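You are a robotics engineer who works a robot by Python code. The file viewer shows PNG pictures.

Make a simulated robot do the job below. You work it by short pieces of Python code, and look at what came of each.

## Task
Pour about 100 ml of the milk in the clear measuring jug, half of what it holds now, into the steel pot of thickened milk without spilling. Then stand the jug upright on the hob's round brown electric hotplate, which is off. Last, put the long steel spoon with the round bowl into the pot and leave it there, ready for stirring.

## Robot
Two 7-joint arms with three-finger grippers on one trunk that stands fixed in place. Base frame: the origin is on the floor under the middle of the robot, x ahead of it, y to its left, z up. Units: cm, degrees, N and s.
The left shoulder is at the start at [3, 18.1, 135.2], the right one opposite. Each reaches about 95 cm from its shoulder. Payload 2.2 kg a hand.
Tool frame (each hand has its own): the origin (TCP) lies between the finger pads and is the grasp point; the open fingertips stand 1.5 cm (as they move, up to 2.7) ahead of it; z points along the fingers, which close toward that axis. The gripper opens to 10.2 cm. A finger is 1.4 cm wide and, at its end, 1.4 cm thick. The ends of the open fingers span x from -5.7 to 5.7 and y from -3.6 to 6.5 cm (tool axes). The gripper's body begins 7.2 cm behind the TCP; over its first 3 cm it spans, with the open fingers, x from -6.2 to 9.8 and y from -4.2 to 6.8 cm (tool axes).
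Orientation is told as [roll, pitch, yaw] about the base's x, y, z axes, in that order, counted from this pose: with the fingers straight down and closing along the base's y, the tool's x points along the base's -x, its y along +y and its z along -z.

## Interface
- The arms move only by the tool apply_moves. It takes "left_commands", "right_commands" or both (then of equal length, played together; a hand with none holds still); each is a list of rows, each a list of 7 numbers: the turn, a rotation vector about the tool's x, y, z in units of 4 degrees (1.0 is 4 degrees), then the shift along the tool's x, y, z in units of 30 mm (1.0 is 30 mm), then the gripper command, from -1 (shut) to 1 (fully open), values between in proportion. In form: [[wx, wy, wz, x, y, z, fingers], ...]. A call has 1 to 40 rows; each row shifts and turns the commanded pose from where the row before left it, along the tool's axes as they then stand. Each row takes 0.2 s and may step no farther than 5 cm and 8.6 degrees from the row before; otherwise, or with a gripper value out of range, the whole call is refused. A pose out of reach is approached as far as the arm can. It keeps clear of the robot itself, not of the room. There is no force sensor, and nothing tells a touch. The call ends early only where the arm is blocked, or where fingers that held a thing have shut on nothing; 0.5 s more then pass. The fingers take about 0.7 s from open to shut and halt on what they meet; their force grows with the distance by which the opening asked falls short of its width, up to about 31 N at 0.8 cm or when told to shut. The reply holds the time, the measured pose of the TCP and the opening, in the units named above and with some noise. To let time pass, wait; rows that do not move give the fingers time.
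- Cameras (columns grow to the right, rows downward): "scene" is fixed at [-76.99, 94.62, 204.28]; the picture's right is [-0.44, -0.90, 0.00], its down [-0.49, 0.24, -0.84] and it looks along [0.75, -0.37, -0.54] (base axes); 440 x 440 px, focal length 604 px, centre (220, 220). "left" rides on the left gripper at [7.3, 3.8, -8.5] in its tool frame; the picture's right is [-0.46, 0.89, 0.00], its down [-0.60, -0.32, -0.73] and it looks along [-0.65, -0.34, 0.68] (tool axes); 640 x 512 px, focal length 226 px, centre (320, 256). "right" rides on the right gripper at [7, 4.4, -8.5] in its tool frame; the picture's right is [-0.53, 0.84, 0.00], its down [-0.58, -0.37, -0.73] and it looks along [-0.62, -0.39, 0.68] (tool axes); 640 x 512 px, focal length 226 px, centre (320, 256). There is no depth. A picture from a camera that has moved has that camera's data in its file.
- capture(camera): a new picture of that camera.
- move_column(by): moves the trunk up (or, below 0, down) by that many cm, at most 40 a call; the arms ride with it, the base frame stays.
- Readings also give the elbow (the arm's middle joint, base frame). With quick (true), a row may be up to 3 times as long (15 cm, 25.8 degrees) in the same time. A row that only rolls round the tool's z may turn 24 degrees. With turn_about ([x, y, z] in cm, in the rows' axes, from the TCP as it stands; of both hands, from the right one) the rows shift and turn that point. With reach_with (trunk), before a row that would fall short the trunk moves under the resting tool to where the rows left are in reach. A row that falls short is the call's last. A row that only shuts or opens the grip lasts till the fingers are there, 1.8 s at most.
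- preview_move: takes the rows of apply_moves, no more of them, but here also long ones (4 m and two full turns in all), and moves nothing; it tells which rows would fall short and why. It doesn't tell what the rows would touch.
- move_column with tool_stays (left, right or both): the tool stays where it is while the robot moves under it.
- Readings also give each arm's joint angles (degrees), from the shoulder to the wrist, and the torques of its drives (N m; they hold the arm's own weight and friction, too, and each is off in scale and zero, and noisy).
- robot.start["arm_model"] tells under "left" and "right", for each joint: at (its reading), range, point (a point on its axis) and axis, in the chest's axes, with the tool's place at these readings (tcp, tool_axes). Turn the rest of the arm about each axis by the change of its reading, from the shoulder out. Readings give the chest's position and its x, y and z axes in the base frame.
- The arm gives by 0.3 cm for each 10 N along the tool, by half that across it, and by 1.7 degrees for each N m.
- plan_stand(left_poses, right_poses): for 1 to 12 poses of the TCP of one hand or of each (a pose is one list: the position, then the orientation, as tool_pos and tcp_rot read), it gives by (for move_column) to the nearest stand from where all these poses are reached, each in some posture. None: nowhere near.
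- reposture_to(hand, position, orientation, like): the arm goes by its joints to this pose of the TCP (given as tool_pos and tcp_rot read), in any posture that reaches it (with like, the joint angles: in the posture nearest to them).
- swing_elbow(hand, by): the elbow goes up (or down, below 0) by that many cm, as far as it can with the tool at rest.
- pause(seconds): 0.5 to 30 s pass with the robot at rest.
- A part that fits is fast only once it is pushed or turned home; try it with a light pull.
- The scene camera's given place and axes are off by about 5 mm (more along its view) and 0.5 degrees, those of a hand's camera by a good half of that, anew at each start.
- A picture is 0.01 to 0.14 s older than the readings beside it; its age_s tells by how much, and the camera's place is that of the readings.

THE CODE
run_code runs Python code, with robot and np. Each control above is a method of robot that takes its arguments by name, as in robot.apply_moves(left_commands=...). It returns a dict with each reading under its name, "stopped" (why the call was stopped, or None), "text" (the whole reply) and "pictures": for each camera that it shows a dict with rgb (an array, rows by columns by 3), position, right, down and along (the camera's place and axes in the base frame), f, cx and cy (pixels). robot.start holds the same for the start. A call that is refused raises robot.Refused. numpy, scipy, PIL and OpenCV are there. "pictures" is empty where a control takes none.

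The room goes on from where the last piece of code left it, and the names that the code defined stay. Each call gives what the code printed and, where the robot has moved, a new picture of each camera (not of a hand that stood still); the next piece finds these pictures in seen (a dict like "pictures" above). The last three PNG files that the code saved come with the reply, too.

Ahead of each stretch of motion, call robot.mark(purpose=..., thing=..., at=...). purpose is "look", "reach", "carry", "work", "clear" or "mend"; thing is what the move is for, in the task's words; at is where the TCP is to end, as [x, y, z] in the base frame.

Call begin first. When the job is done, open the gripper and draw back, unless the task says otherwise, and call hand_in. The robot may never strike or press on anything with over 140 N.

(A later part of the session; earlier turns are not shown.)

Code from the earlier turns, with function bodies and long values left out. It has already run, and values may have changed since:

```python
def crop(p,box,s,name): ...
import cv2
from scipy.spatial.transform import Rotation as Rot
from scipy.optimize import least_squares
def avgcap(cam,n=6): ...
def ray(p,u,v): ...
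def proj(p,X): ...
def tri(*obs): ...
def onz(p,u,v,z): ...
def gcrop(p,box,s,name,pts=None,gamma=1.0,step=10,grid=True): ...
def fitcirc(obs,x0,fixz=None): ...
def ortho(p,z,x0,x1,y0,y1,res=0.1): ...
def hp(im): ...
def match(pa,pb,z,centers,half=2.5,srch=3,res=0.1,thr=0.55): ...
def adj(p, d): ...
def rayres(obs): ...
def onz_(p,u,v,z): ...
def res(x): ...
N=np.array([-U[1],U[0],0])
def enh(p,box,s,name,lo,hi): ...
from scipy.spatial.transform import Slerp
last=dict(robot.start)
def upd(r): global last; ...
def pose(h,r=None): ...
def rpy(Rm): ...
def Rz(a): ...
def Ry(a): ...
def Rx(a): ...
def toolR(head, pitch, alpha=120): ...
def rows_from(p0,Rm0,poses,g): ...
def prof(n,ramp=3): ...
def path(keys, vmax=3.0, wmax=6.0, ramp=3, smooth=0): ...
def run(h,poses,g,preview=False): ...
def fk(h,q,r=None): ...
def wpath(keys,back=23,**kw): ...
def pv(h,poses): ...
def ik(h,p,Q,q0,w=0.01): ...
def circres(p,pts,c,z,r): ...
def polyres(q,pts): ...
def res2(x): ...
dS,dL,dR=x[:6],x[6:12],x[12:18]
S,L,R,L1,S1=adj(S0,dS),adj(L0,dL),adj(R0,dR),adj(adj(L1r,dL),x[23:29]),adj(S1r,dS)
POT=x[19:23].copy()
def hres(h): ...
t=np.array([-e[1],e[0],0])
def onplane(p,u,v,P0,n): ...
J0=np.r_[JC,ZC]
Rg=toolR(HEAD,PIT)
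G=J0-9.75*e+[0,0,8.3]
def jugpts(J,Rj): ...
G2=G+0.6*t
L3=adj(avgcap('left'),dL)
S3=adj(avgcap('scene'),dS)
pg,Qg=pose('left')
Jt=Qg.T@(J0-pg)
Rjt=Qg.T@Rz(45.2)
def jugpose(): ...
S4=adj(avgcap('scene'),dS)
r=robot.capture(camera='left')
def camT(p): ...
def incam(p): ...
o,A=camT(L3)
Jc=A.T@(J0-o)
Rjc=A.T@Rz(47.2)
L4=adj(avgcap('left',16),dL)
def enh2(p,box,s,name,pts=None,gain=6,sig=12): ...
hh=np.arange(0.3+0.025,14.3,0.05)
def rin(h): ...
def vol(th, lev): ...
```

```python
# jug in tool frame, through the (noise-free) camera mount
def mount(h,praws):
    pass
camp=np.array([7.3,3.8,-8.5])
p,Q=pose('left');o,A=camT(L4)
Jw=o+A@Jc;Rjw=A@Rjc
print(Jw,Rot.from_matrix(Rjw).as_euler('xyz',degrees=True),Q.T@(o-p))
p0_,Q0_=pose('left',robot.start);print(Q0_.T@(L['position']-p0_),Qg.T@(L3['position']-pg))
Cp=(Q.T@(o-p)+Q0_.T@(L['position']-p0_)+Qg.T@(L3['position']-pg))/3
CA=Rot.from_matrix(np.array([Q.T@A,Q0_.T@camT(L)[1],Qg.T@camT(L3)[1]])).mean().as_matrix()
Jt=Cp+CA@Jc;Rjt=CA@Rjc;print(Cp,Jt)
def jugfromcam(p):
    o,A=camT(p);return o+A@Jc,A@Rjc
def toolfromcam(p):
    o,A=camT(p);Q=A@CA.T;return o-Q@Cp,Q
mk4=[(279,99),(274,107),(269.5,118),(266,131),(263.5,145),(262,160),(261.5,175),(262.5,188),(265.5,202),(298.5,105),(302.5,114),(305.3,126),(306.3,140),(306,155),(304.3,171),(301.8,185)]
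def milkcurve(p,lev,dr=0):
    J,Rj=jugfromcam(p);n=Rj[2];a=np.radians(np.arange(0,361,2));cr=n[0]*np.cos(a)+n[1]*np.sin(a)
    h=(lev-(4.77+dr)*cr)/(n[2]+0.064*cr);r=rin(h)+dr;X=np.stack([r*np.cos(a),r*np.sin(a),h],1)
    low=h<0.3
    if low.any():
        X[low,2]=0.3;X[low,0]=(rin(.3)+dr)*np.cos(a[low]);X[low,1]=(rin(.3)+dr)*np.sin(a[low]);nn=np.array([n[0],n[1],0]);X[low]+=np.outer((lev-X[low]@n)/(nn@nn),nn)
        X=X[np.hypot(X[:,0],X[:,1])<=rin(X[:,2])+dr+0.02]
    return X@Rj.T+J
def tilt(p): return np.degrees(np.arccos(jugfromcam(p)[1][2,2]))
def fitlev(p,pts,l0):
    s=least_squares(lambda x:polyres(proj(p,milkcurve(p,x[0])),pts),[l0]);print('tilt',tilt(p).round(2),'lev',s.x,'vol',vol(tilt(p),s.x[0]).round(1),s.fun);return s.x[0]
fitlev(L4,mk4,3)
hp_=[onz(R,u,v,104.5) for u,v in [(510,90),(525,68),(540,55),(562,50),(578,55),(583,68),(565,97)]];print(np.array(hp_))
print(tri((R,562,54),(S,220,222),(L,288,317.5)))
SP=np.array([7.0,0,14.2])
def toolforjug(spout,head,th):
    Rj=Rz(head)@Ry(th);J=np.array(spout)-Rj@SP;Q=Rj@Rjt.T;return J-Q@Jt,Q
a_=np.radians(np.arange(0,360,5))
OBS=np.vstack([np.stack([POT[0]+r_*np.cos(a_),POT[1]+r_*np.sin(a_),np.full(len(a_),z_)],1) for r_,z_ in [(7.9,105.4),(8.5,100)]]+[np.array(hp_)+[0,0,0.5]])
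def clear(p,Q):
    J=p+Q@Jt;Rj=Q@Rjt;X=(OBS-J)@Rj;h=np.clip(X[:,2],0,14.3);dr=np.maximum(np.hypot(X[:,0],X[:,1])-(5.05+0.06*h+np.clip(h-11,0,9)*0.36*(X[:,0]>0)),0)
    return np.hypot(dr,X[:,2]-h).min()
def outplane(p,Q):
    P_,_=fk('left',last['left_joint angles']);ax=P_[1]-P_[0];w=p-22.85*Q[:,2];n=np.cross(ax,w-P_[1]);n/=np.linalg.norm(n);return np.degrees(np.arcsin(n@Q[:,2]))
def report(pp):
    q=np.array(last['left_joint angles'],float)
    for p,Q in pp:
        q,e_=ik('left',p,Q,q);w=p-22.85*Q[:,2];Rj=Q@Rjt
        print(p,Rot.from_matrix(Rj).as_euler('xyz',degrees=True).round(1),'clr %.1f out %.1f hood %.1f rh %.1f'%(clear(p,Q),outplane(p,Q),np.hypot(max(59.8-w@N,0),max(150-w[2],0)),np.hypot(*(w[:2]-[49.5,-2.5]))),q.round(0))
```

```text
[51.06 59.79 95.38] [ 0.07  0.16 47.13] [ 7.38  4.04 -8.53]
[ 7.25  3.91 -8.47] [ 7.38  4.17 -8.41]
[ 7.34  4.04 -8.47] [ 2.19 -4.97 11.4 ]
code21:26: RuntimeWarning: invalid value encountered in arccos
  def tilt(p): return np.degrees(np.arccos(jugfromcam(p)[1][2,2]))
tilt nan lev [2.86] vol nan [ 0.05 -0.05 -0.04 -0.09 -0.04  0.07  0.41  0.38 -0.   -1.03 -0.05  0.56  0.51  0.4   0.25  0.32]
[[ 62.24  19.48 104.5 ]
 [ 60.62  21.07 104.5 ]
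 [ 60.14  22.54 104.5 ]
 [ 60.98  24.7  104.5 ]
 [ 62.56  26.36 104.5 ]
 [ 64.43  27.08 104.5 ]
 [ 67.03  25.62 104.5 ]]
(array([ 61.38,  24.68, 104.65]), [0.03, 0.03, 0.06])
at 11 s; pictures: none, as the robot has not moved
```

```python
def orth(M):
    u,_,v=np.linalg.svd(M);return u@v
def camT(p): return p['position'],orth(np.stack([p['right'],p['down'],p['along']],1))
Rjc=orth(Rjc);Rjt=orth(Rjt)
fitlev(L4,mk4,3)
def TQ(head,th): return Rz(head)@Ry(th)@Rjt.T
p,Q=pose('left')
keys=[(p,Q),(np.array([45,48,112.]),TQ(36,2)),(np.array([48,36,118.]),TQ(10,18)),(np.array([50.5,28,120.5]),TQ(-7,36)),(np.array([52,23,121.]),TQ(-12,48)),toolforjug([67.6,18.3,109.5],-6,57)]
pp=path(keys,vmax=2.4,wmax=4.5,smooth=1.5)
report(pp)
fin=toolforjug([67.6,18.3,108],-6,76)
report([fin])
probe=[(fin[0],fin[1]@Rz(20*i)) for i in range(1,9)]
print(len(pp),pv('left',pp+[fin])['text'])
```

```text
tilt 0.18 lev [2.86] vol 190.1 [ 0.05 -0.04 -0.04 -0.09 -0.04  0.07  0.41  0.38 -0.   -1.02 -0.05  0.56  0.51  0.4   0.25  0.32]
[ 44.2   52.97 103.99] [ 0.   0.2 46.6] clr 29.4 out 2.7 hood 42.1 rh 44.5 [ 45.  13.  76.  73.   3. -72. -75.]
[ 44.31  52.31 105.06] [ 0.1  0.5 45.2] clr 28.6 out 1.9 hood 41.1 rh 44.4 [ 45.  11.  76.  76.   2. -72. -75.]
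[ 44.48  51.23 106.8 ] [ 0.1  0.9 42.9] clr 27.3 out 0.5 hood 39.6 rh 44.3 [ 44.   7.  76.  80.   1. -70. -75.]
[ 44.68  49.98 108.8 ] [ 0.1  1.3 40.2] clr 25.7 out -1.0 hood 37.8 rh 44.1 [ 43.   2.  76.  84.  -1. -69. -75.]
[ 44.92  48.67 110.63] [ 0.   1.7 37.6] clr 24.0 out -2.3 hood 36.2 rh 43.8 [ 42.  -2.  75.  88.  -2. -67. -75.]
[ 45.23  47.2  112.1 ] [ 0.2  2.9 34.5] clr 22.1 out -3.6 hood 34.7 rh 43.6 [ 41.  -5.  74.  92.  -4. -64. -76.]
[ 45.61  45.57 113.21] [ 0.6  5.2 30.8] clr 19.9 out -5.0 hood 33.1 rh 43.3 [ 40.  -8.  72.  96.  -6. -60. -76.]
[ 46.04  43.85 114.07] [ 0.8  7.5 27.1] clr 17.6 out -6.0 hood 31.7 rh 43.0 [ 39. -11.  70.  98.  -7. -56. -76.]
[ 46.47  42.13 114.94] [ 0.9  9.8 23.4] clr 15.3 out -6.8 hood 30.3 rh 42.6 [ 37. -13.  69. 101.  -9. -51. -77.]
[ 46.9  40.4 115.8] [ 0.9 12.1 19.7] clr 13.1 out -7.5 hood 28.9 rh 42.1 [ 35. -15.  67. 103. -10. -47. -76.]
[ 47.33  38.68 116.66] [ 0.7 14.5 15.9] clr 11.0 out -7.9 hood 27.5 rh 41.6 [ 34. -16.  64. 105. -12. -42. -76.]
[ 47.76  37.   117.45] [ 0.3 16.7 12.1] clr 9.1 out -8.4 hood 26.1 rh 41.1 [ 32. -17.  62. 107. -14. -37. -75.]
[ 48.2   35.42 118.11] [ 0.2 19.4  8.7] clr 7.5 out -7.8 hood 24.7 rh 40.4 [ 30. -17.  60. 107. -15. -31. -74.]
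[ 48.64  33.94 118.64] [ 0.6 22.6  5.8] clr 6.3 out -6.1 hood 23.2 rh 39.5 [ 27. -18.  58. 107. -14. -25. -76.]
[ 49.09  32.52 119.09] [ 0.7 25.8  2.9] clr 5.3 out -4.5 hood 21.8 rh 38.5 [ 24. -17.  56. 107. -14. -19. -77.]
[ 49.53  31.1  119.53] [ 0.7 29.  -0.1] clr 4.4 out -2.9 hood 20.4 rh 37.4 [ 22. -17.  55. 106. -13. -13. -78.]
[ 49.98  29.67 119.97] [ 0.5 32.2 -3.2] clr 3.6 out -1.5 hood 19.1 rh 36.3 [ 20. -16.  54. 105. -11.  -7. -79.]
[ 50.44  28.17 120.33] [ 0.1 35.4 -6.4] clr 3.1 out -0.1 hood 17.8 rh 35.1 [ 17. -18.  56. 101. -11.  -0. -80.]
[ 50.92  26.59 120.61] [ 0.1 39.3 -8.3] clr 2.9 out 3.0 hood 16.8 rh 33.3 [ 14. -21.  63.  93. -21.   8. -69.]
[ 51.43  24.95 120.79] [  0.2  43.4 -10. ] clr 2.6 out 6.1 hood 15.8 rh 31.2 [ 10. -20.  63.  89. -24.  15. -65.]
[ 51.98  23.45 120.81] [  0.   47.4 -11.7] clr 2.4 out 8.6 hood 15.0 rh 29.3 [  7. -17.  62.  86. -25.  21. -63.]
[ 52.59  22.15 120.66] [ -0.2  51.1 -10. ] clr 2.3 out 12.1 hood 14.7 rh 27.1 [  5. -14.  62.  83. -28.  27. -56.]
[ 53.15  21.18 120.4 ] [-0.2 54.3 -7.9] clr 2.0 out 14.7 hood 14.4 rh 25.3 [  2. -11.  62.  79. -30.  31. -51.]
[ 53.51  20.61 120.21] [-0.1 56.3 -6.5] clr 1.8 out 16.1 hood 14.2 rh 24.3 [  1.  -9.  62.  77. -30.  34. -49.]
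[ 53.65  20.4  120.14] [ 0. 57. -6.] clr 1.7 out 16.6 hood 14.2 rh 23.9 [  1.  -8.  62.  76. -30.  35. -48.]
[ 57.85  19.96 122.65] [ 0. 76. -6.] clr 2.7 out 19.8 hood 6.1 rh 24.2 [ -2.  17.  41.  62. -22.  63. -53.]
25 every row is in reach
at 11 s; pictures: scene
```

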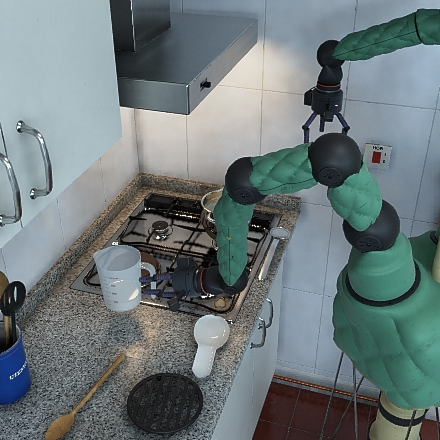

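```python
from scipy.optimize import brentq
def inplane(p,th): 
    p=np.array(p,float);h=brentq(lambda h:outplane(p,TQ(h,th)),-40,70);return p,TQ(h,th)
PH=-3
keys=[(p,Q),inplane([45,49,112.],2),inplane([46.5,43,116.],9),inplane([48,37,119.],20),inplane([49.3,33,120.5],30),inplane([50.5,29,121.5],40),(np.array([52,24,121.7]),TQ(-8,49)),toolforjug([67.6,17.9,110],PH,57)]
pp=path(keys,vmax=2.4,wmax=4.5,smooth=1.0)
report(pp)
fin=toolforjug([67.6,17.9,108],PH,76)
report([fin])
for sg in (1,-1):
    print(len(pp),pv('left',pp+[(pp[-1][0],pp[-1][1]@Rz(sg*20*i)) for i in range(1,13)])['text'])
```

```text
[ 44.2   53.01 104.01] [ 0.   0.2 46.8] clr 29.5 out 2.9 hood 42.1 rh 44.5 [ 45.  13.  76.  73.   3. -72. -75.]
[ 44.31  52.45 105.12] [ 0.   0.5 45.6] clr 28.8 out 2.4 hood 41.0 rh 44.4 [ 45.  11.  76.  76.   3. -72. -75.]
[ 44.49  51.55 106.92] [ 0.   0.9 43.9] clr 27.7 out 1.7 hood 39.3 rh 44.2 [ 44.   7.  76.  79.   2. -70. -75.]
[ 44.7  50.5 109. ] [ 0.   1.3 41.8] clr 26.4 out 0.9 hood 37.4 rh 44.0 [ 43.   2.  75.  84.   1. -69. -75.]
[ 44.93  49.38 111.  ] [ 0.   1.8 39.7] clr 25.1 out 0.4 hood 35.6 rh 43.6 [ 42.  -2.  75.  88.   0. -67. -76.]
[ 45.28  47.9  112.65] [ 0.1  3.2 37.1] clr 23.2 out -0.1 hood 33.9 rh 43.2 [ 40.  -6.  73.  92.  -0. -64. -76.]
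[ 45.73  46.08 113.94] [ 0.1  5.4 34.1] clr 20.8 out -0.2 hood 32.3 rh 42.5 [ 38.  -9.  72.  96.  -0. -60. -77.]
[ 46.19  44.23 115.17] [ 0.1  7.6 31.1] clr 18.4 out -0.2 hood 30.7 rh 41.9 [ 36. -12.  70.  99.  -0. -56. -78.]
[ 46.63  42.49 116.22] [ 0.1 10.  27.9] clr 16.2 out -0.2 hood 29.3 rh 41.3 [ 34. -14.  68. 102.  -0. -51. -78.]
[ 47.03  40.89 117.06] [ 0.3 12.9 24.6] clr 14.2 out -0.2 hood 27.7 rh 40.8 [ 32. -16.  66. 104.  -0. -45. -79.]
[ 47.42  39.32 117.84] [ 0.3 15.7 21.3] clr 12.3 out -0.2 hood 26.2 rh 40.3 [ 30. -18.  63. 106.  -0. -40. -80.]
[ 47.81  37.79 118.59] [ 0.1 18.6 18. ] clr 10.6 out -0.1 hood 24.8 rh 39.8 [ 28. -18.  61. 107.  -0. -34. -81.]
[ 48.19  36.44 119.19] [ 0.1 21.5 14.6] clr 9.2 out -0.1 hood 23.3 rh 39.4 [ 27. -19.  59. 108.  -0. -28. -82.]
[ 48.56  35.28 119.65] [ 0.3 24.3 11.3] clr 8.1 out -0.1 hood 22.0 rh 39.0 [ 25. -19.  57. 108.  -0. -23. -84.]
[ 48.93  34.14 120.07] [ 0.2 27.2  8. ] clr 7.2 out -0.1 hood 20.6 rh 38.5 [ 24. -18.  55. 107.  -0. -17. -85.]
[ 49.28  33.05 120.45] [ 0.  30.   4.5] clr 6.4 out -0.1 hood 19.2 rh 38.1 [ 22. -18.  53. 106.  -0. -12. -86.]
[ 49.59  32.04 120.74] [ 0.3 32.4  1. ] clr 5.7 out -0.2 hood 18.1 rh 37.6 [ 21. -17.  52. 106.  -1.  -7. -88.]
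[ 49.88  31.07 120.98] [ 0.4 34.8 -2.5] clr 5.2 out -0.2 hood 17.0 rh 37.2 [ 20. -15.  50. 105.  -3.  -2. -87.]
[ 50.17  30.11 121.22] [ 0.3 37.2 -6.2] clr 4.7 out -0.1 hood 15.8 rh 36.7 [ 19. -15.  49. 103.   1.   2. -93.]
[ 50.53  28.89 121.43] [  0.1  39.6 -10.1] clr 4.3 out 0.2 hood 14.9 rh 35.9 [ 17. -13.  48. 102.  -2.   7. -92.]
[ 51.07  27.11 121.57] [-0.1 43.4 -9.7] clr 3.9 out 4.7 hood 14.4 rh 33.4 [ 13. -16.  55.  95. -19.  14. -71.]
[ 51.73  24.93 121.6 ] [-0.  47.3 -8.5] clr 3.3 out 9.4 hood 14.2 rh 30.3 [  8. -16.  58.  89. -27.  21. -59.]
[ 52.41  22.75 121.38] [-0.1 51.1 -6.8] clr 2.8 out 13.4 hood 14.4 rh 27.2 [  4. -13.  59.  85. -31.  27. -50.]
[ 53.03  20.86 121.  ] [-0.1 54.3 -4.8] clr 2.6 out 16.3 hood 14.6 rh 24.6 [  1. -10.  60.  82. -33.  31. -44.]
[ 53.41  19.7  120.74] [-0.1 56.3 -3.5] clr 2.5 out 17.7 hood 14.8 rh 23.0 [ -1.  -8.  59.  79. -33.  34. -41.]
[ 53.55  19.27 120.64] [ 0. 57. -3.] clr 2.4 out 18.2 hood 14.8 rh 22.5 [ -1.  -7.  59.  79. -33.  35. -40.]
[ 57.78  19.05 122.65] [ 0. 76. -3.] clr 2.7 out 19.7 hood 6.6 rh 23.3 [ -3.  17.  41.  62. -22.  63. -49.]
26 left hand would fall short: row 21, 22, 23, 24, 25, 26, 27, 28, 29, 30, 31, 32, 33, 34, 35, 36, 37, 38 (row 21: the arm can't take that pose from this posture; short by 1.6 cm and 3.0 degrees; another posture of the arm reaches the last pose; with reach_with the robot looks for a place from which the rows are in reach)
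26 left hand would fall short: row 21, 22, 23, 24, 25, 26, 27, 28 (row 21: the arm can't take that pose from this posture; short by 1.6 cm and 3.0 degrees; another posture of the arm reaches the last pose; with reach_with the robot looks for a place from which the rows are in reach)
at 11 s; pictures: scene
```

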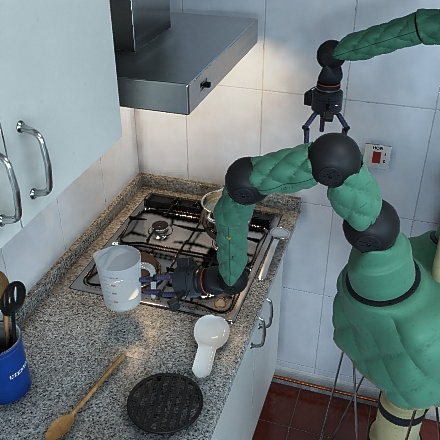

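```python
def withplane(p,th,out): 
    p=np.array(p,float);h=brentq(lambda h:outplane(p,TQ(h,th))-out,-60,70);return p,TQ(h,th)
from scipy.interpolate import PchipInterpolator as Pc
def mkpath(outs,n=28,PH=-3,thend=57):
    pe,Qe=toolforjug([67.6,17.9,110],PH,thend)
    ss=[0,0.17,0.3,0.45,0.6,0.75,0.88,1]
    Pp=Pc(ss,np.array([p,[45,49,112.],[46.5,43,116.],[48,37,119.],[49.3,32,120.5],[50.8,27,121.5],[52.2,22.8,121.5],pe]))
    Th=Pc(ss,[0,2,9,20,31,42,50.5,thend]);Ou=Pc(ss,[outplane(p,Q)]+outs+[outplane(pe,Qe)])
    return [withplane(Pp(s_),float(Th(s_)),float(Ou(s_))) for s_ in prof(n)]
cands={}
for outs in [[0,0,0,0,5,12],[0,-3,-4,-1,5,12],[0,-2,-1,2,8,13.5],[0,-3,-5,-4,1,10],[0,-4,-6,-2,6,13]]:
    pp=mkpath(outs);cands[tuple(outs)]=pp
    for sg in (1,-1):
        print(outs,len(pp),pv('left',pp+[(pp[-1][0],pp[-1][1]@Rz(sg*20*i)) for i in range(1,13)])['text'][:190])
```

```text
[0, 0, 0, 0, 5, 12] 28 left hand would fall short: row 21, 22, 23, 24, 25, 26, 27, 28, 29, 30, 31, 32, 33, 34, 35, 36, 37, 38, 39 (row 21: joint 7 at its end (1 is at the shoulder); short by 0.7 cm and 2.0 degrees
[0, 0, 0, 0, 5, 12] 28 left hand would fall short: row 21, 22, 23, 24, 25, 26, 27, 28, 29, 30 (row 21: joint 7 at its end (1 is at the shoulder); short by 0.7 cm and 2.0 degrees; another posture of the arm reaches
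[0, -3, -4, -1, 5, 12] 28 left hand would fall short: row 21, 22, 23, 24, 25, 26, 27, 28, 29, 30, 31, 32, 33, 34, 35, 36, 37, 38, 39 (row 21: joint 7 at its end (1 is at the shoulder); short by 0.7 cm and 2.0 degrees
[0, -3, -4, -1, 5, 12] 28 left hand would fall short: row 21, 22, 23, 24, 25, 26, 27, 28, 29, 30 (row 21: joint 7 at its end (1 is at the shoulder); short by 0.7 cm and 2.0 degrees; another posture of the arm reaches
[0, -2, -1, 2, 8, 13.5] 28 left hand would fall short: row 22, 23, 24, 25, 26, 27, 28, 29, 30, 31, 32, 33, 34, 35, 36, 37, 38, 39 (row 22: joint 7 at its end (1 is at the shoulder); short by 1.2 cm and 3.0 degrees; an
[0, -2, -1, 2, 8, 13.5] 28 left hand would fall short: row 22, 23, 24, 25, 26, 27, 28, 29, 30 (row 22: joint 7 at its end (1 is at the shoulder); short by 1.2 cm and 3.0 degrees; another posture of the arm reaches the
[0, -3, -5, -4, 1, 10] 28 left hand would fall short: row 36, 37, 38, 39, 40 (row 36: joint 3, 7 at its end (1 is at the shoulder); short by 0.2 cm and 11.0 degrees; another posture of the arm reaches the last pose; 
[0, -3, -5, -4, 1, 10] 28 left hand would fall short: row 40 (row 40: joint 3, 7 at its end (1 is at the shoulder); short by 0.1 cm and 17.0 degrees; another posture of the arm reaches the last pose; with reach_with 
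[0, -4, -6, -2, 6, 13] 28 left hand would fall short: row 36, 37, 38, 39, 40 (row 36: joint 3, 7 at its end (1 is at the shoulder); short by 0.2 cm and 11.0 degrees; another posture of the arm reaches the last pose; 
[0, -4, -6, -2, 6, 13] 28 left hand would fall short: row 40 (row 40: joint 3, 7 at its end (1 is at the shoulder); short by 0.1 cm and 17.0 degrees; another posture of the arm reaches the last pose; with reach_with
at 11 s; pictures: scene
```

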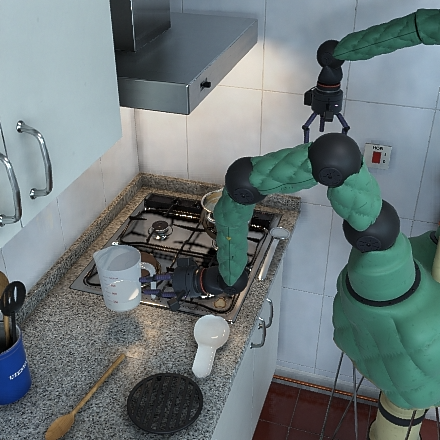

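```python
pp=mkpath([0,-3.5,-6,-5,1.5,10],n=30,PH=-5,thend=56)
report(pp)
fin=toolforjug([67.6,17.9,108],-5,76);report([fin])
print(pv('left',pp+[fin])['text'])
```

```text
[ 44.17  53.12 104.03] [ 0.  0. 47.] clr 29.6 out 2.9 hood 42.1 rh 44.6 [ 46.  13.  76.  73.   3. -72. -75.]
[ 44.21  52.81 105.17] [ 0.   0.1 46.2] clr 29.3 out 2.7 hood 41.1 rh 44.5 [ 45.  11.  76.  75.   3. -72. -75.]
[ 44.33  52.17 106.93] [ 0.   0.3 44.9] clr 28.5 out 2.2 hood 39.5 rh 44.4 [ 44.   7.  76.  79.   2. -71. -75.]
[ 44.51  51.25 108.79] [ 0.   0.7 43.1] clr 27.4 out 1.5 hood 37.7 rh 44.2 [ 43.   3.  76.  83.   2. -69. -75.]
[ 44.74  50.19 110.48] [ 0.   1.3 41.1] clr 26.1 out 0.8 hood 36.2 rh 43.9 [ 42.  -1.  75.  86.   1. -68. -75.]
[ 44.99  49.03 111.97] [ 0.   2.  38.9] clr 24.6 out 0.0 hood 34.8 rh 43.6 [ 41.  -4.  74.  90.   0. -66. -76.]
[ 45.34  47.57 113.28] [ 0.   3.2 36.1] clr 22.7 out -0.9 hood 33.4 rh 43.3 [ 40.  -7.  73.  93.  -1. -63. -76.]
[ 45.79  45.78 114.45] [ 0.   5.3 32.6] clr 20.2 out -2.0 hood 31.9 rh 42.8 [ 39. -10.  71.  97.  -2. -59. -76.]
[ 46.26  43.94 115.48] [ 0.   7.7 28.7] clr 17.8 out -3.0 hood 30.4 rh 42.4 [ 37. -13.  69. 100.  -4. -54. -77.]
[ 46.67  42.31 116.39] [ 0.  10.  25.2] clr 15.6 out -3.8 hood 29.0 rh 42.1 [ 35. -15.  67. 102.  -5. -50. -77.]
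[ 47.05  40.77 117.24] [ 0.  12.6 21.5] clr 13.6 out -4.7 hood 27.5 rh 41.8 [ 34. -16.  65. 104.  -7. -44. -77.]
[ 47.42  39.29 118.  ] [ 0.  15.4 17.6] clr 11.8 out -5.4 hood 25.9 rh 41.6 [ 33. -18.  63. 106.  -9. -39. -76.]
[ 47.78  37.87 118.65] [-0.  18.2 13.8] clr 10.2 out -5.9 hood 24.4 rh 41.3 [ 31. -18.  60. 107. -11. -33. -76.]
[ 48.12  36.53 119.17] [-0.  21.  10.2] clr 8.8 out -6.0 hood 23.0 rh 40.9 [ 29. -18.  58. 108. -13. -27. -75.]
[ 48.44  35.27 119.6 ] [ 0.  23.7  6.8] clr 7.7 out -5.9 hood 21.7 rh 40.4 [ 28. -18.  56. 108. -16. -22. -74.]
[ 48.75  34.06 119.96] [ 0.  26.4  3.3] clr 6.9 out -5.6 hood 20.4 rh 39.9 [ 26. -17.  53. 108. -19. -17. -72.]
[ 49.06  32.87 120.28] [ 0.  29.1 -0.2] clr 6.1 out -5.3 hood 19.2 rh 39.4 [ 25. -15.  49. 109. -24. -13. -68.]
[ 49.4   31.66 120.58] [ 0.  31.8 -4. ] clr 5.3 out -4.8 hood 18.0 rh 38.7 [ 23. -11.  43. 111. -30. -10. -63.]
[ 49.75  30.43 120.91] [ 0.  34.5 -7.3] clr 4.7 out -3.8 hood 16.8 rh 37.8 [ 21.  -5.  34. 115. -36.  -6. -59.]
[ 50.12  29.19 121.22] [ 0.  37.2 -9.9] clr 4.4 out -2.1 hood 15.8 rh 36.7 [ 19.   1.  24. 119. -40.  -3. -55.]
[ 50.5   27.97 121.44] [  0.   39.9 -12. ] clr 4.1 out -0.1 hood 15.0 rh 35.3 [ 16.   8.  12. 124. -40.  -0. -55.]
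[ 50.88  26.76 121.5 ] [  0.   42.5 -13.7] clr 3.8 out 1.9 hood 14.4 rh 34.0 [ 14.  13.   5. 126. -33.   4. -61.]
[ 51.27  25.53 121.5 ] [  0.   45.1 -14.7] clr 3.4 out 4.2 hood 14.1 rh 32.4 [ 12.  14.   5. 124. -33.   8. -60.]
[ 51.67  24.3  121.5 ] [  0.   47.6 -14.7] clr 3.2 out 6.7 hood 13.9 rh 30.7 [  9.  15.   6. 122. -36.  12. -55.]
[ 52.07  23.16 121.5 ] [  0.   49.8 -13.9] clr 3.1 out 9.2 hood 13.8 rh 28.9 [  7.  15.   7. 120. -38.  15. -50.]
[ 52.45  22.12 121.44] [  0.   51.8 -12.5] clr 3.1 out 11.5 hood 13.9 rh 27.3 [  4.  17.   7. 118. -40.  18. -46.]
[ 52.83  21.16 121.14] [  0.   53.6 -10.3] clr 2.8 out 13.7 hood 14.2 rh 25.7 [  3.  18.   8. 116. -42.  21. -40.]
[ 53.16  20.39 120.75] [ 0.  55.  -7.7] clr 2.5 out 15.5 hood 14.5 rh 24.4 [  1.  19.   9. 114. -43.  23. -35.]
[ 53.35  19.94 120.49] [ 0.  55.7 -5.8] clr 2.3 out 16.6 hood 14.8 rh 23.6 [  0.  20.   9. 113. -44.  24. -31.]
[ 53.43  19.78 120.39] [ 0. 56. -5.] clr 2.2 out 17.0 hood 14.9 rh 23.3 [ -0.  20.   9. 113. -45.  25. -30.]
[ 57.83  19.39 122.65] [ 0. 76. -5.] clr 2.7 out 19.8 hood 6.4 rh 23.7 [ -2.  17.  41.  62. -22.  63. -52.]
every row is in reach
at 11 s; pictures: scene
```

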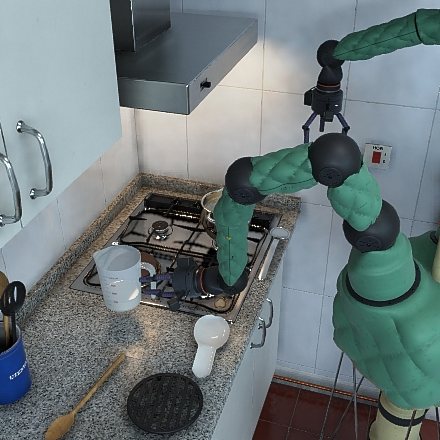

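```python
R1=adj(avgcap('right',10),dR)
carry=pp
robot.mark(purpose='carry',thing='clear measuring jug',at=pp[-1][0].tolist())
run('left',pp,-1)
def look(n=8):
    global Lc,Rc,Sc
    Lc=adj(avgcap('left',n),dL);Rc=adj(avgcap('right',n),dR);Sc=adj(avgcap('scene',max(1,n//2)),dS)
look();L5,R5,S5=Lc,Rc,Sc
potpts=np.stack([POT[0]+POT[3]*np.cos(a_),POT[1]+POT[3]*np.sin(a_),np.full(len(a_),POT[2])],1)
J,Rj=jugfromcam(Lc);print(tilt(Lc),J+Rj@SP,last['chest position'],last['right_tool_pos'])
gcrop(Lc,(200,20,520,300),4,'a.png',pts=np.vstack([jugpts(J,Rj),potpts]),step=20)
gcrop(Rc,(400,0,640,240),5,'b.png',pts=np.vstack([jugpts(J,Rj),potpts,J+Rj@SP]),step=20)
```

```text
30 rows; stopped None t 17.9 pos [ 53.46  19.81 120.27] err [ 0.03  0.03 -0.12] rot err [ 0.05 -0.25  0.39] w 2.95 q [-0.5, 20.4, 6.9, 115.0, -45.9, 24.5, -27.7] elbow [21.34, 29.37, 165.39]
55.6207591243789 [ 67.79  17.93 110.05] [0.44, 0.06, 134.88] [49.51, -2.53, 132.41]
at 19 s; pictures: scene, left, a.png, b.png
```

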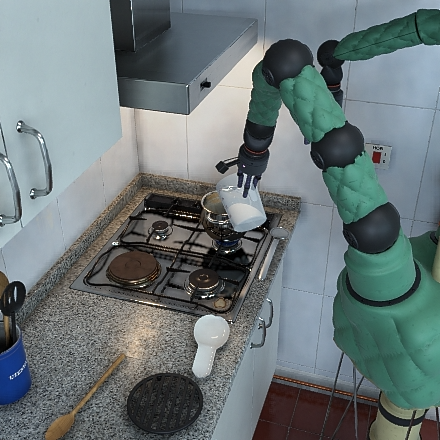

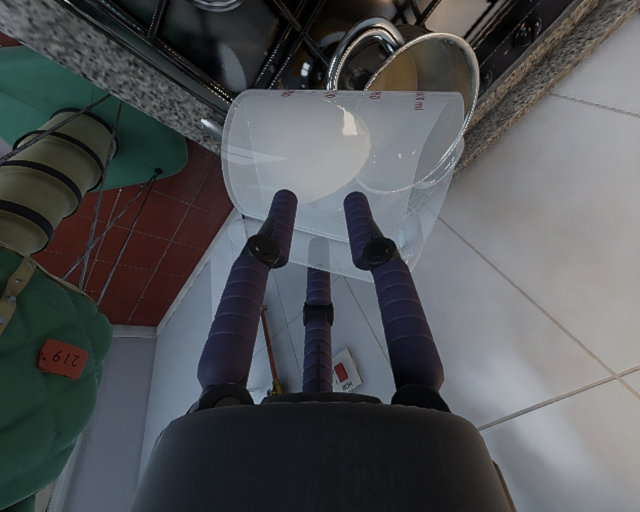

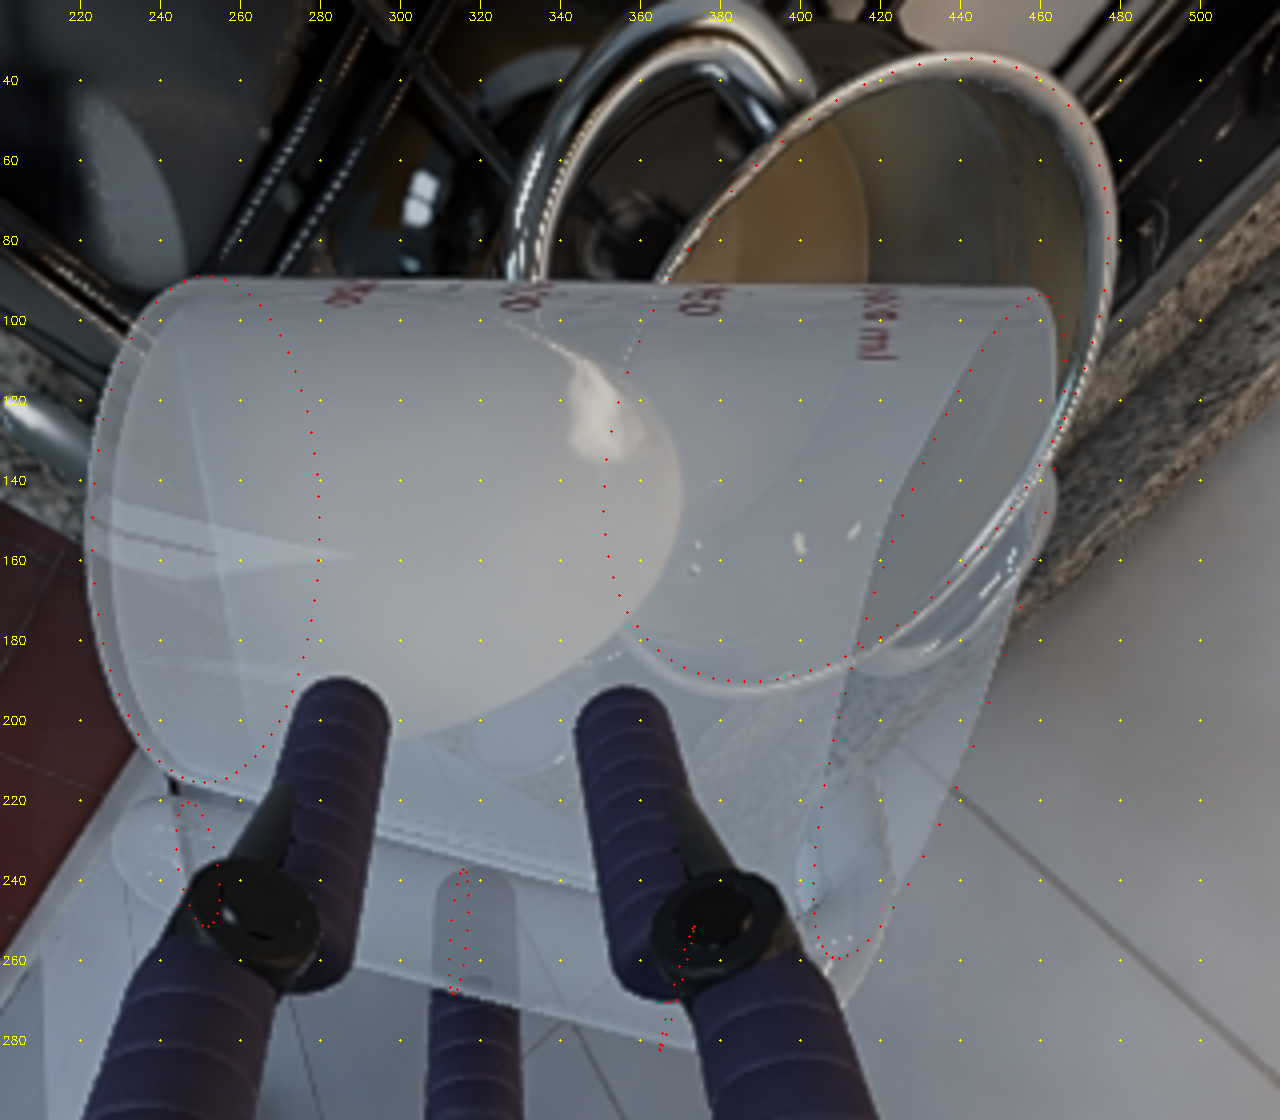

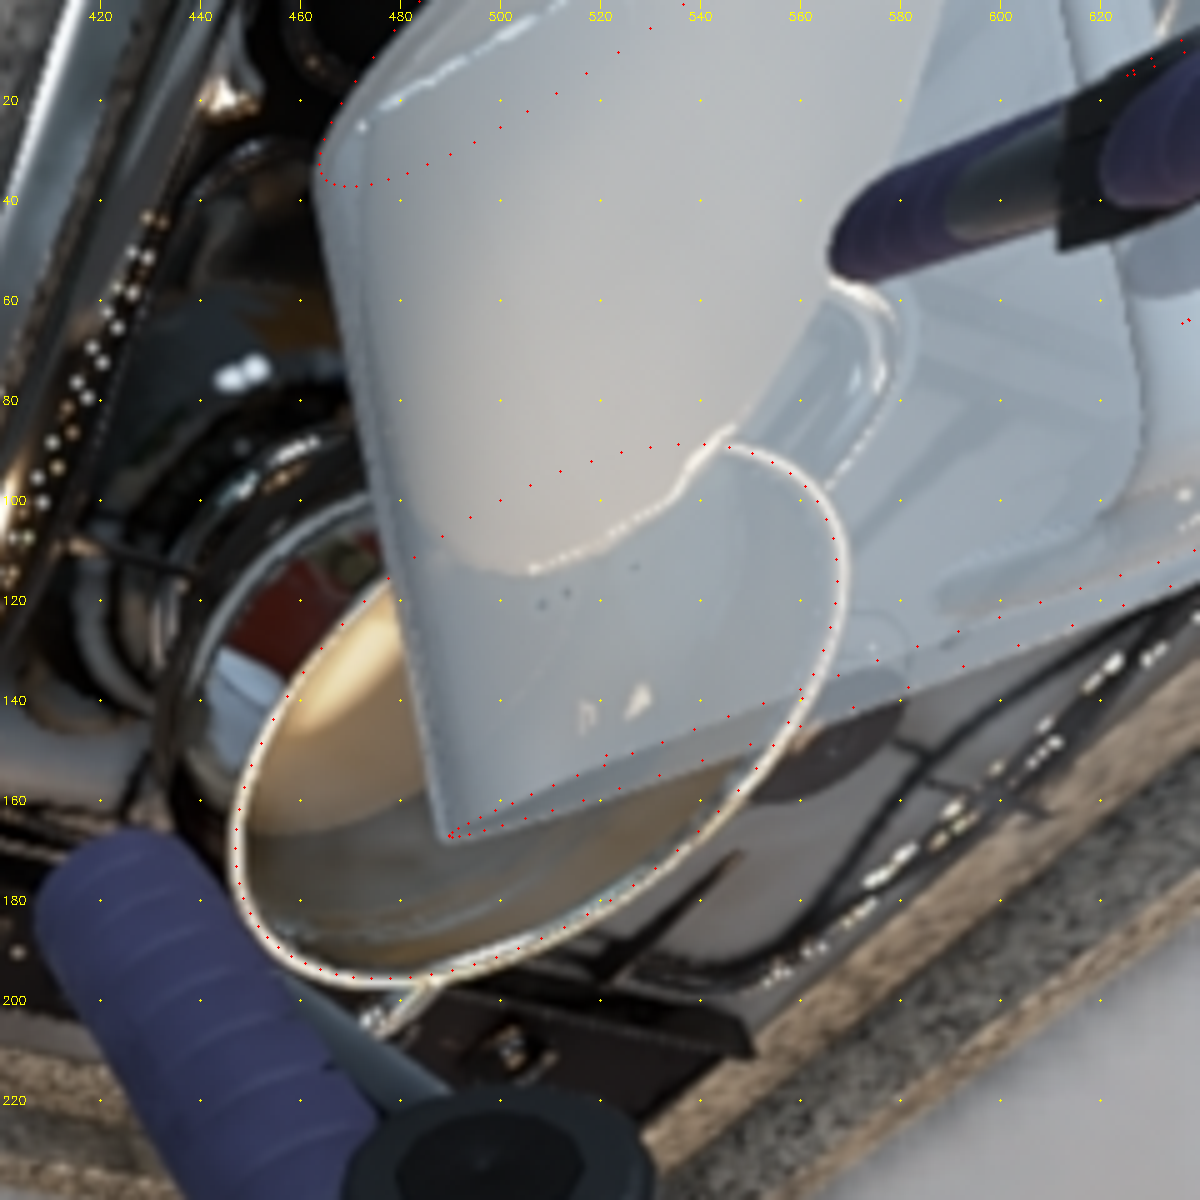

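```python
from scipy.ndimage import map_coordinates
def levscan(p,Jp=None,which='tongue',rng=None):
    Jp=Jp or p;J,Rj=jugfromcam(Jp);th=tilt(Jp);im=p['rgb'].astype(float);g=im[...,0] if which=='tongue' else im[...,1]
    ls=np.arange(brentq(lambda l:vol(th,l)-50,-8,5),brentq(lambda l:vol(th,l)-240,-8,5),0.01);sc=[]
    for l in ls:
        vals=[]
        for d in (-0.05,0.05):
            n=Rj[2]
            if which=='tongue':
                a=np.radians(np.arange(-45,-12,1.));cr=n[0]*np.cos(a)+n[1]*np.sin(a);h=(l+d-4.77*cr)/(n[2]+0.064*cr);X=np.stack([rin(h)*np.cos(a),rin(h)*np.sin(a),h],1)
                if d<0: ok=(h<11.5)&(h>3)
            else:
                y=np.linspace(-2.5,3.3,40);X=np.stack([(l+d*2-n[1]*y-n[2]*.3)/n[0],y,np.full(40,.3)],1);ok=np.ones(40,bool)
            q=proj(p,X@Rj.T+J);ok&=~((q[:,1]>186)&(q[:,0]>270));vals.append(map_coordinates(g,[q[:,1]-.5,q[:,0]-.5],order=1))
        sc.append(np.median((vals[0]-vals[1])[ok]) if ok.sum()>5 else 0)
    sc=np.convolve(sc,np.ones(5)/5,'same');k=np.argmax(sc);k2=np.argmin(sc)
    print(which,'tilt %.2f lev %.2f vol %.1f score %.1f | min: vol %.1f score %.1f'%(th,ls[k],vol(th,ls[k]),sc[k],vol(th,ls[k2]),sc[k2]));return ls[k]
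l=levscan(Lc);levscan(Lc,which='chord')
fitlev(Lc,[(370.5,143),(368,130),(368,159),(360,173),(345,185),(325,196),(305,203)],l)
fitlev(Lc,[(246.5,115),(250,135),(256.5,170),(259,185)],l)
enh2(Lc,(215,80,470,230),5,'a.png',pts=milkcurve(Lc,l),gain=4)
gcrop(Sc,(190,140,290,260),9,'b.png',pts=np.vstack([jugpts(J,Rj),J+Rj@SP]))
```

```text
tongue tilt 55.62 lev 0.87 vol 176.8 score 16.1 | min: vol 151.2 score -0.7
chord tilt 55.62 lev 1.15 vol 202.8 score 9.9 | min: vol 175.1 score -2.6
tilt 55.62 lev [0.87] vol 176.5 [-0.89 -0.36  0.07  1.16  0.28  0.16 -0.01]
tilt 55.62 lev [1.05] vol 193.3 [-0.09  0.05 -0.08  0.14]
at 19 s; pictures: a.png, b.png
```

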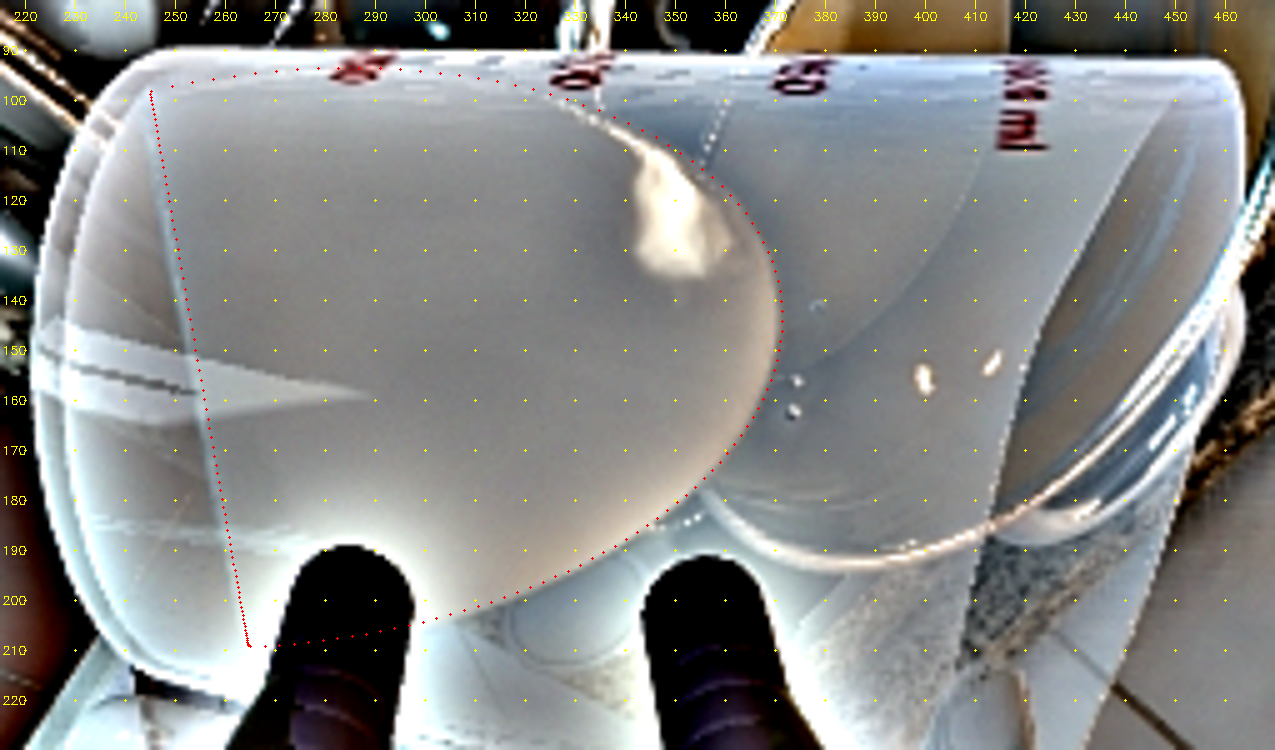

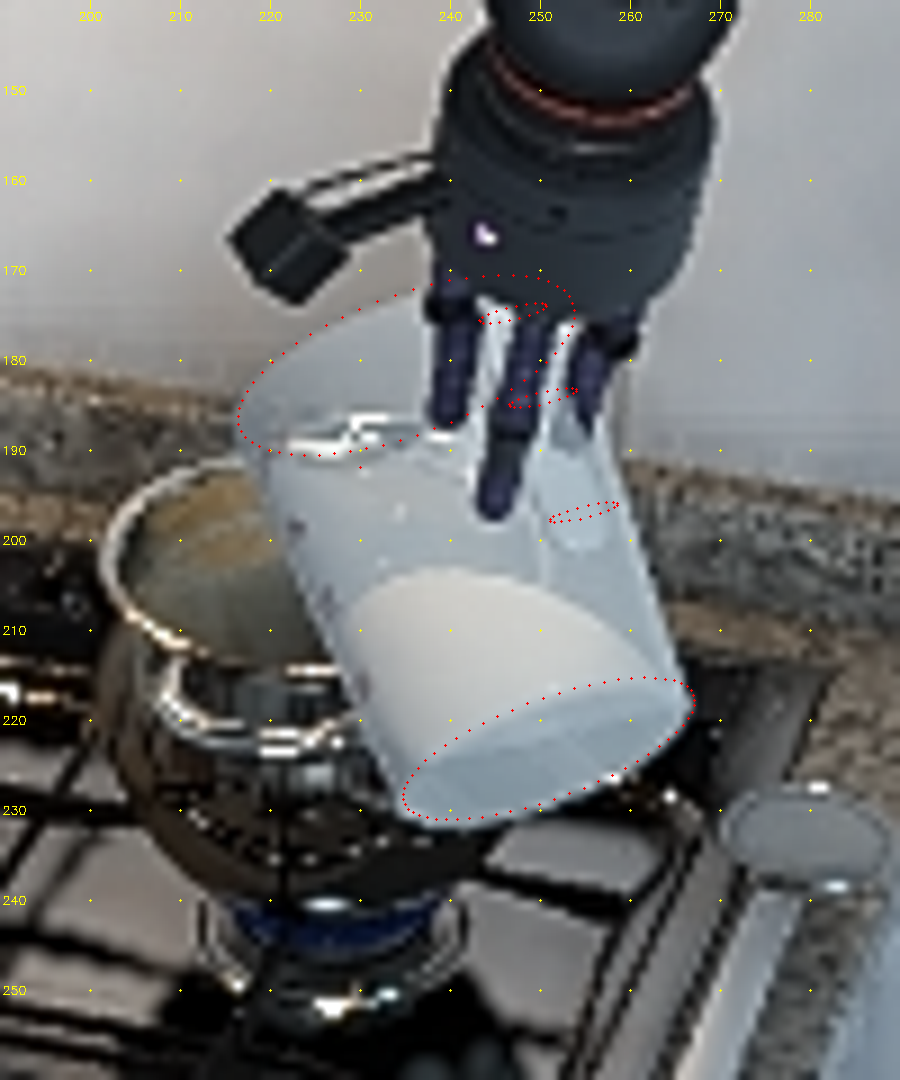

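```python
def runL(poses,g=-1,start=None):
    p,Rm=start;rows=rows_from(p,Rm,poses,g)
    r=upd(robot.apply_moves(left_commands=rows));print(len(rows),'rows; stopped',r['stopped'],'t',r['time_s'],r['left_tool_pos'],'w',r['left_width'],'q',r['left_joint angles'])
def tiltto(th,spout,n,head=-5,ramp=2):
    J,Rj=jugfromcam(Lc);s0=J+Rj@SP;sl=Slerp([0,1],Rot.from_matrix(np.array([Rj,Rz(head)@Ry(th)])));o=[]
    for t in prof(n,ramp):
        Rj_=sl(min(t,1)).as_matrix();J_=s0+(np.array(spout)-s0)*t-Rj_@SP;Q=Rj_@Rjt.T;o.append((J_-Q@Jt,Q))
    return o
pp=tiltto(67,[67.9,17.9,108.6],10)
print([round(clear(*k),1) for k in pp])
robot.mark(purpose='work',thing='milk in the clear measuring jug',at=pp[-1][0].tolist())
runL(pp,start=toolfromcam(Lc))
La=adj(avgcap('left',1),dL);Ra=adj(avgcap('right',1),dR)
look(6);L6,R6=Lc,Rc
levscan(La,Lc);l=levscan(Lc);levscan(Lc,which='chord')
enh2(Lc,(215,30,490,230),4,'a.png',pts=milkcurve(Lc,l),gain=3)
gcrop(Rc,(400,0,640,240),5,'b.png',step=20)
```

```text
[np.float64(2.1), np.float64(2.1), np.float64(2.2), np.float64(2.2), np.float64(2.3), np.float64(2.3), np.float64(2.2), np.float64(2.2), np.float64(2.2), np.float64(2.2)]
10 rows; stopped None t 21.2 [55.94, 19.6, 121.44] w 2.95 q [-1.9, 29.1, 1.4, 103.4, -29.6, 42.3, -43.3]
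tongue tilt 67.19 lev -0.38 vol 158.6 score 19.6 | min: vol 52.0 score -0.8
tongue tilt 67.19 lev -0.37 vol 159.6 score 12.7 | min: vol 51.0 score -0.8
chord tilt 67.19 lev 0.05 vol 203.8 score 5.5 | min: vol 159.6 score -0.9
at 23 s; pictures: scene, left, a.png, b.png
```

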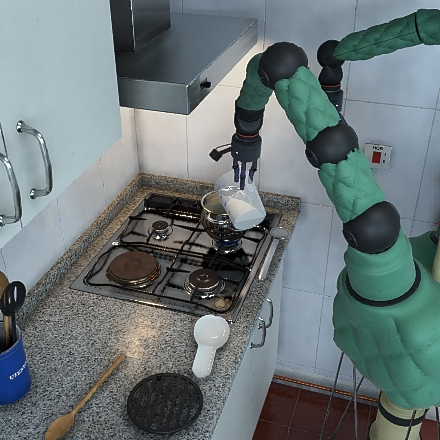

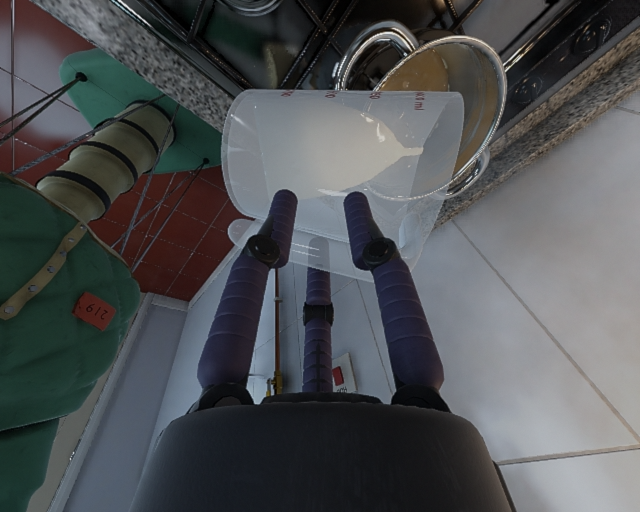

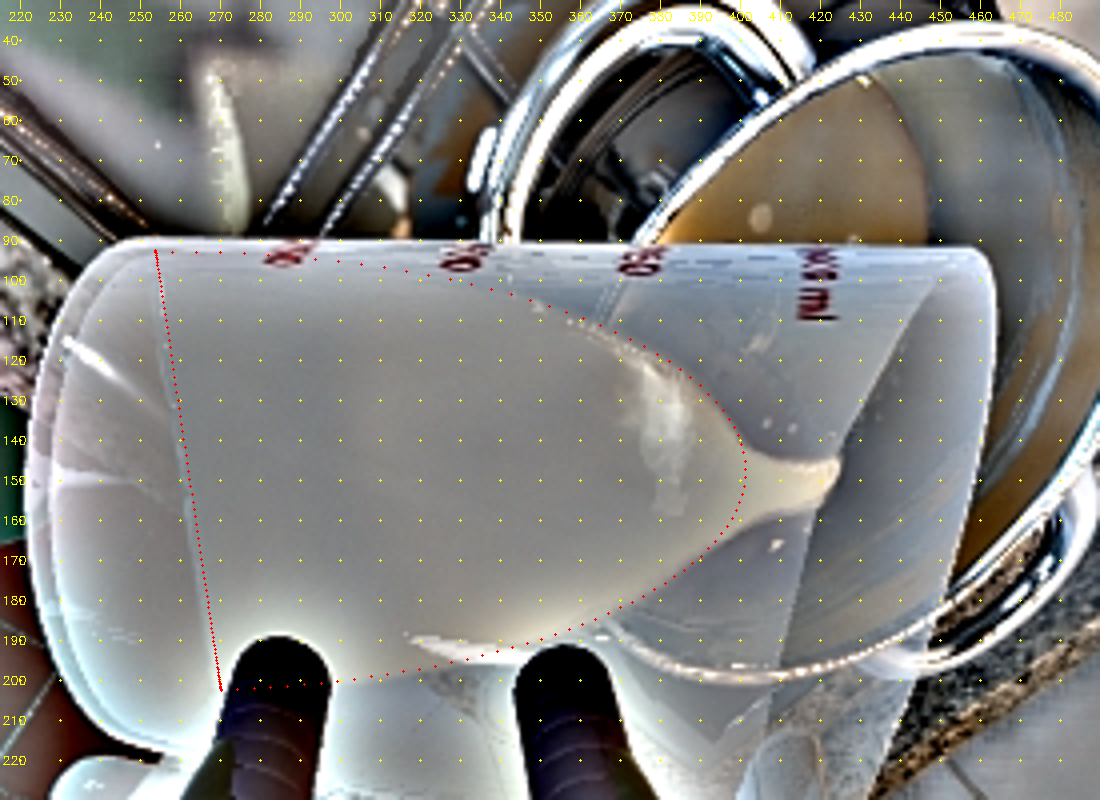

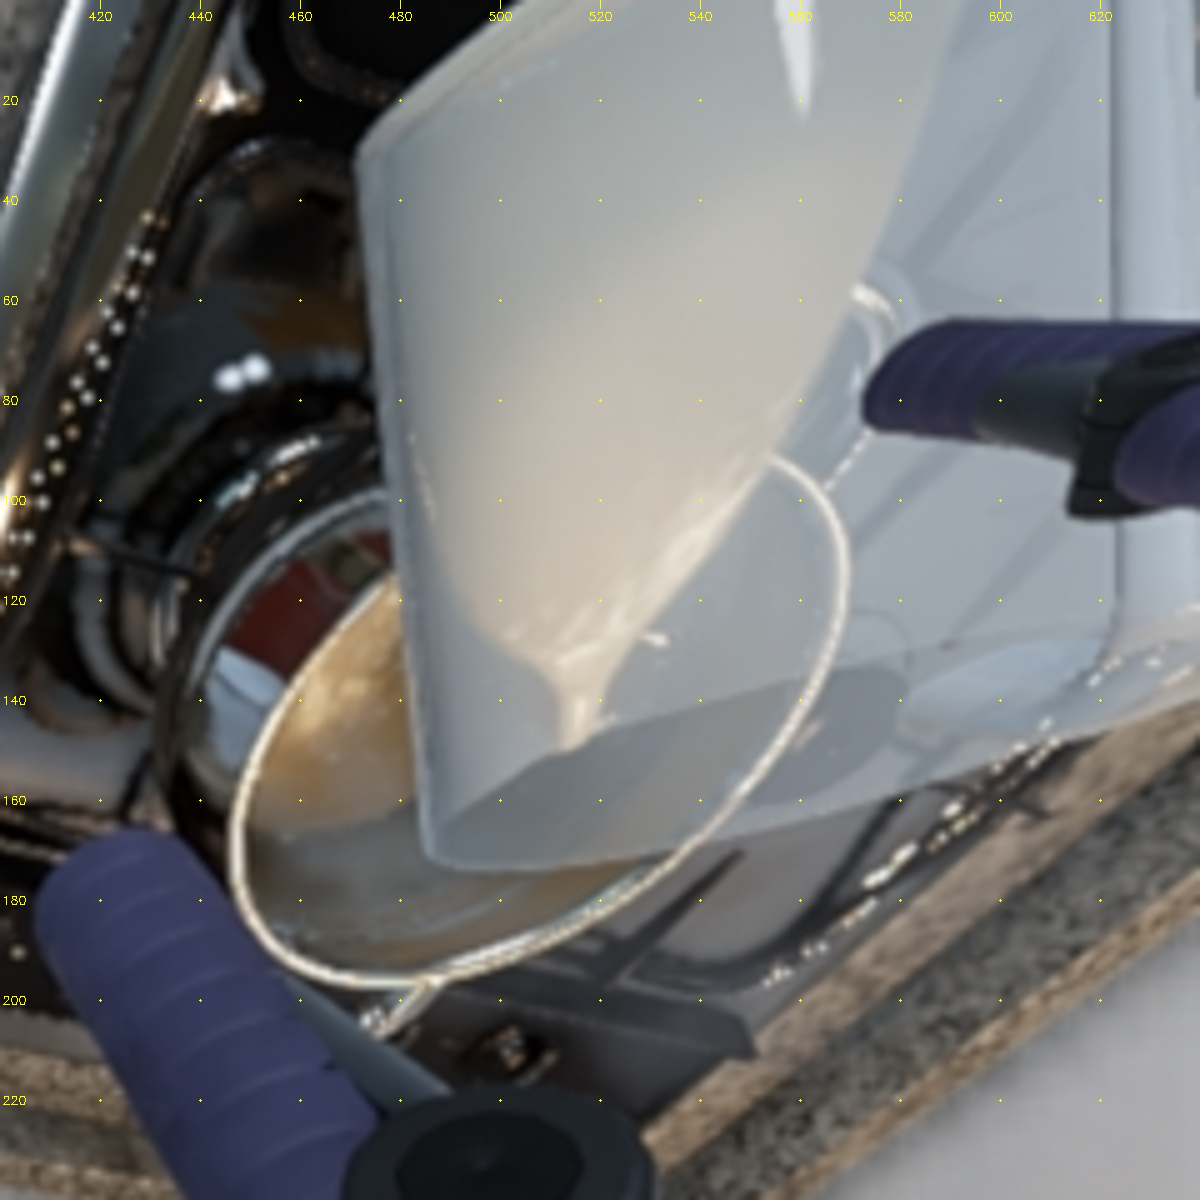

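```python
pp=tiltto(71.2,[68.0,17.9,108.2],6)
robot.mark(purpose='work',thing='milk in the clear measuring jug',at=pp[-1][0].tolist())
runL(pp,start=toolfromcam(Lc))
La=adj(avgcap('left',1),dL)
Rc=adj(avgcap('right',3),dR);Lc=adj(avgcap('left',5),dL);L7,R7=Lc,Rc
levscan(La,Lc);l=levscan(Lc);levscan(Lc,which='chord')
enh2(Lc,(215,80,470,230),5,'a.png',pts=milkcurve(Lc,l),gain=3)
gcrop(Rc,(400,0,640,240),5,'b.png',step=20)
```

```text
6 rows; stopped None t 25.1 [57.09, 19.63, 121.88] w 2.95 q [-2.0, 32.8, -0.1, 97.9, -26.0, 49.1, -46.7]
tongue tilt 71.11 lev -1.19 vol 121.9 score 16.1 | min: vol 57.4 score -0.9
tongue tilt 71.11 lev -1.34 vol 108.6 score 10.0 | min: vol 58.0 score -0.7
chord tilt 71.11 lev -0.82 vol 158.5 score 6.5 | min: vol 117.4 score -1.5
at 26 s; pictures: scene, left, a.png, b.png
```

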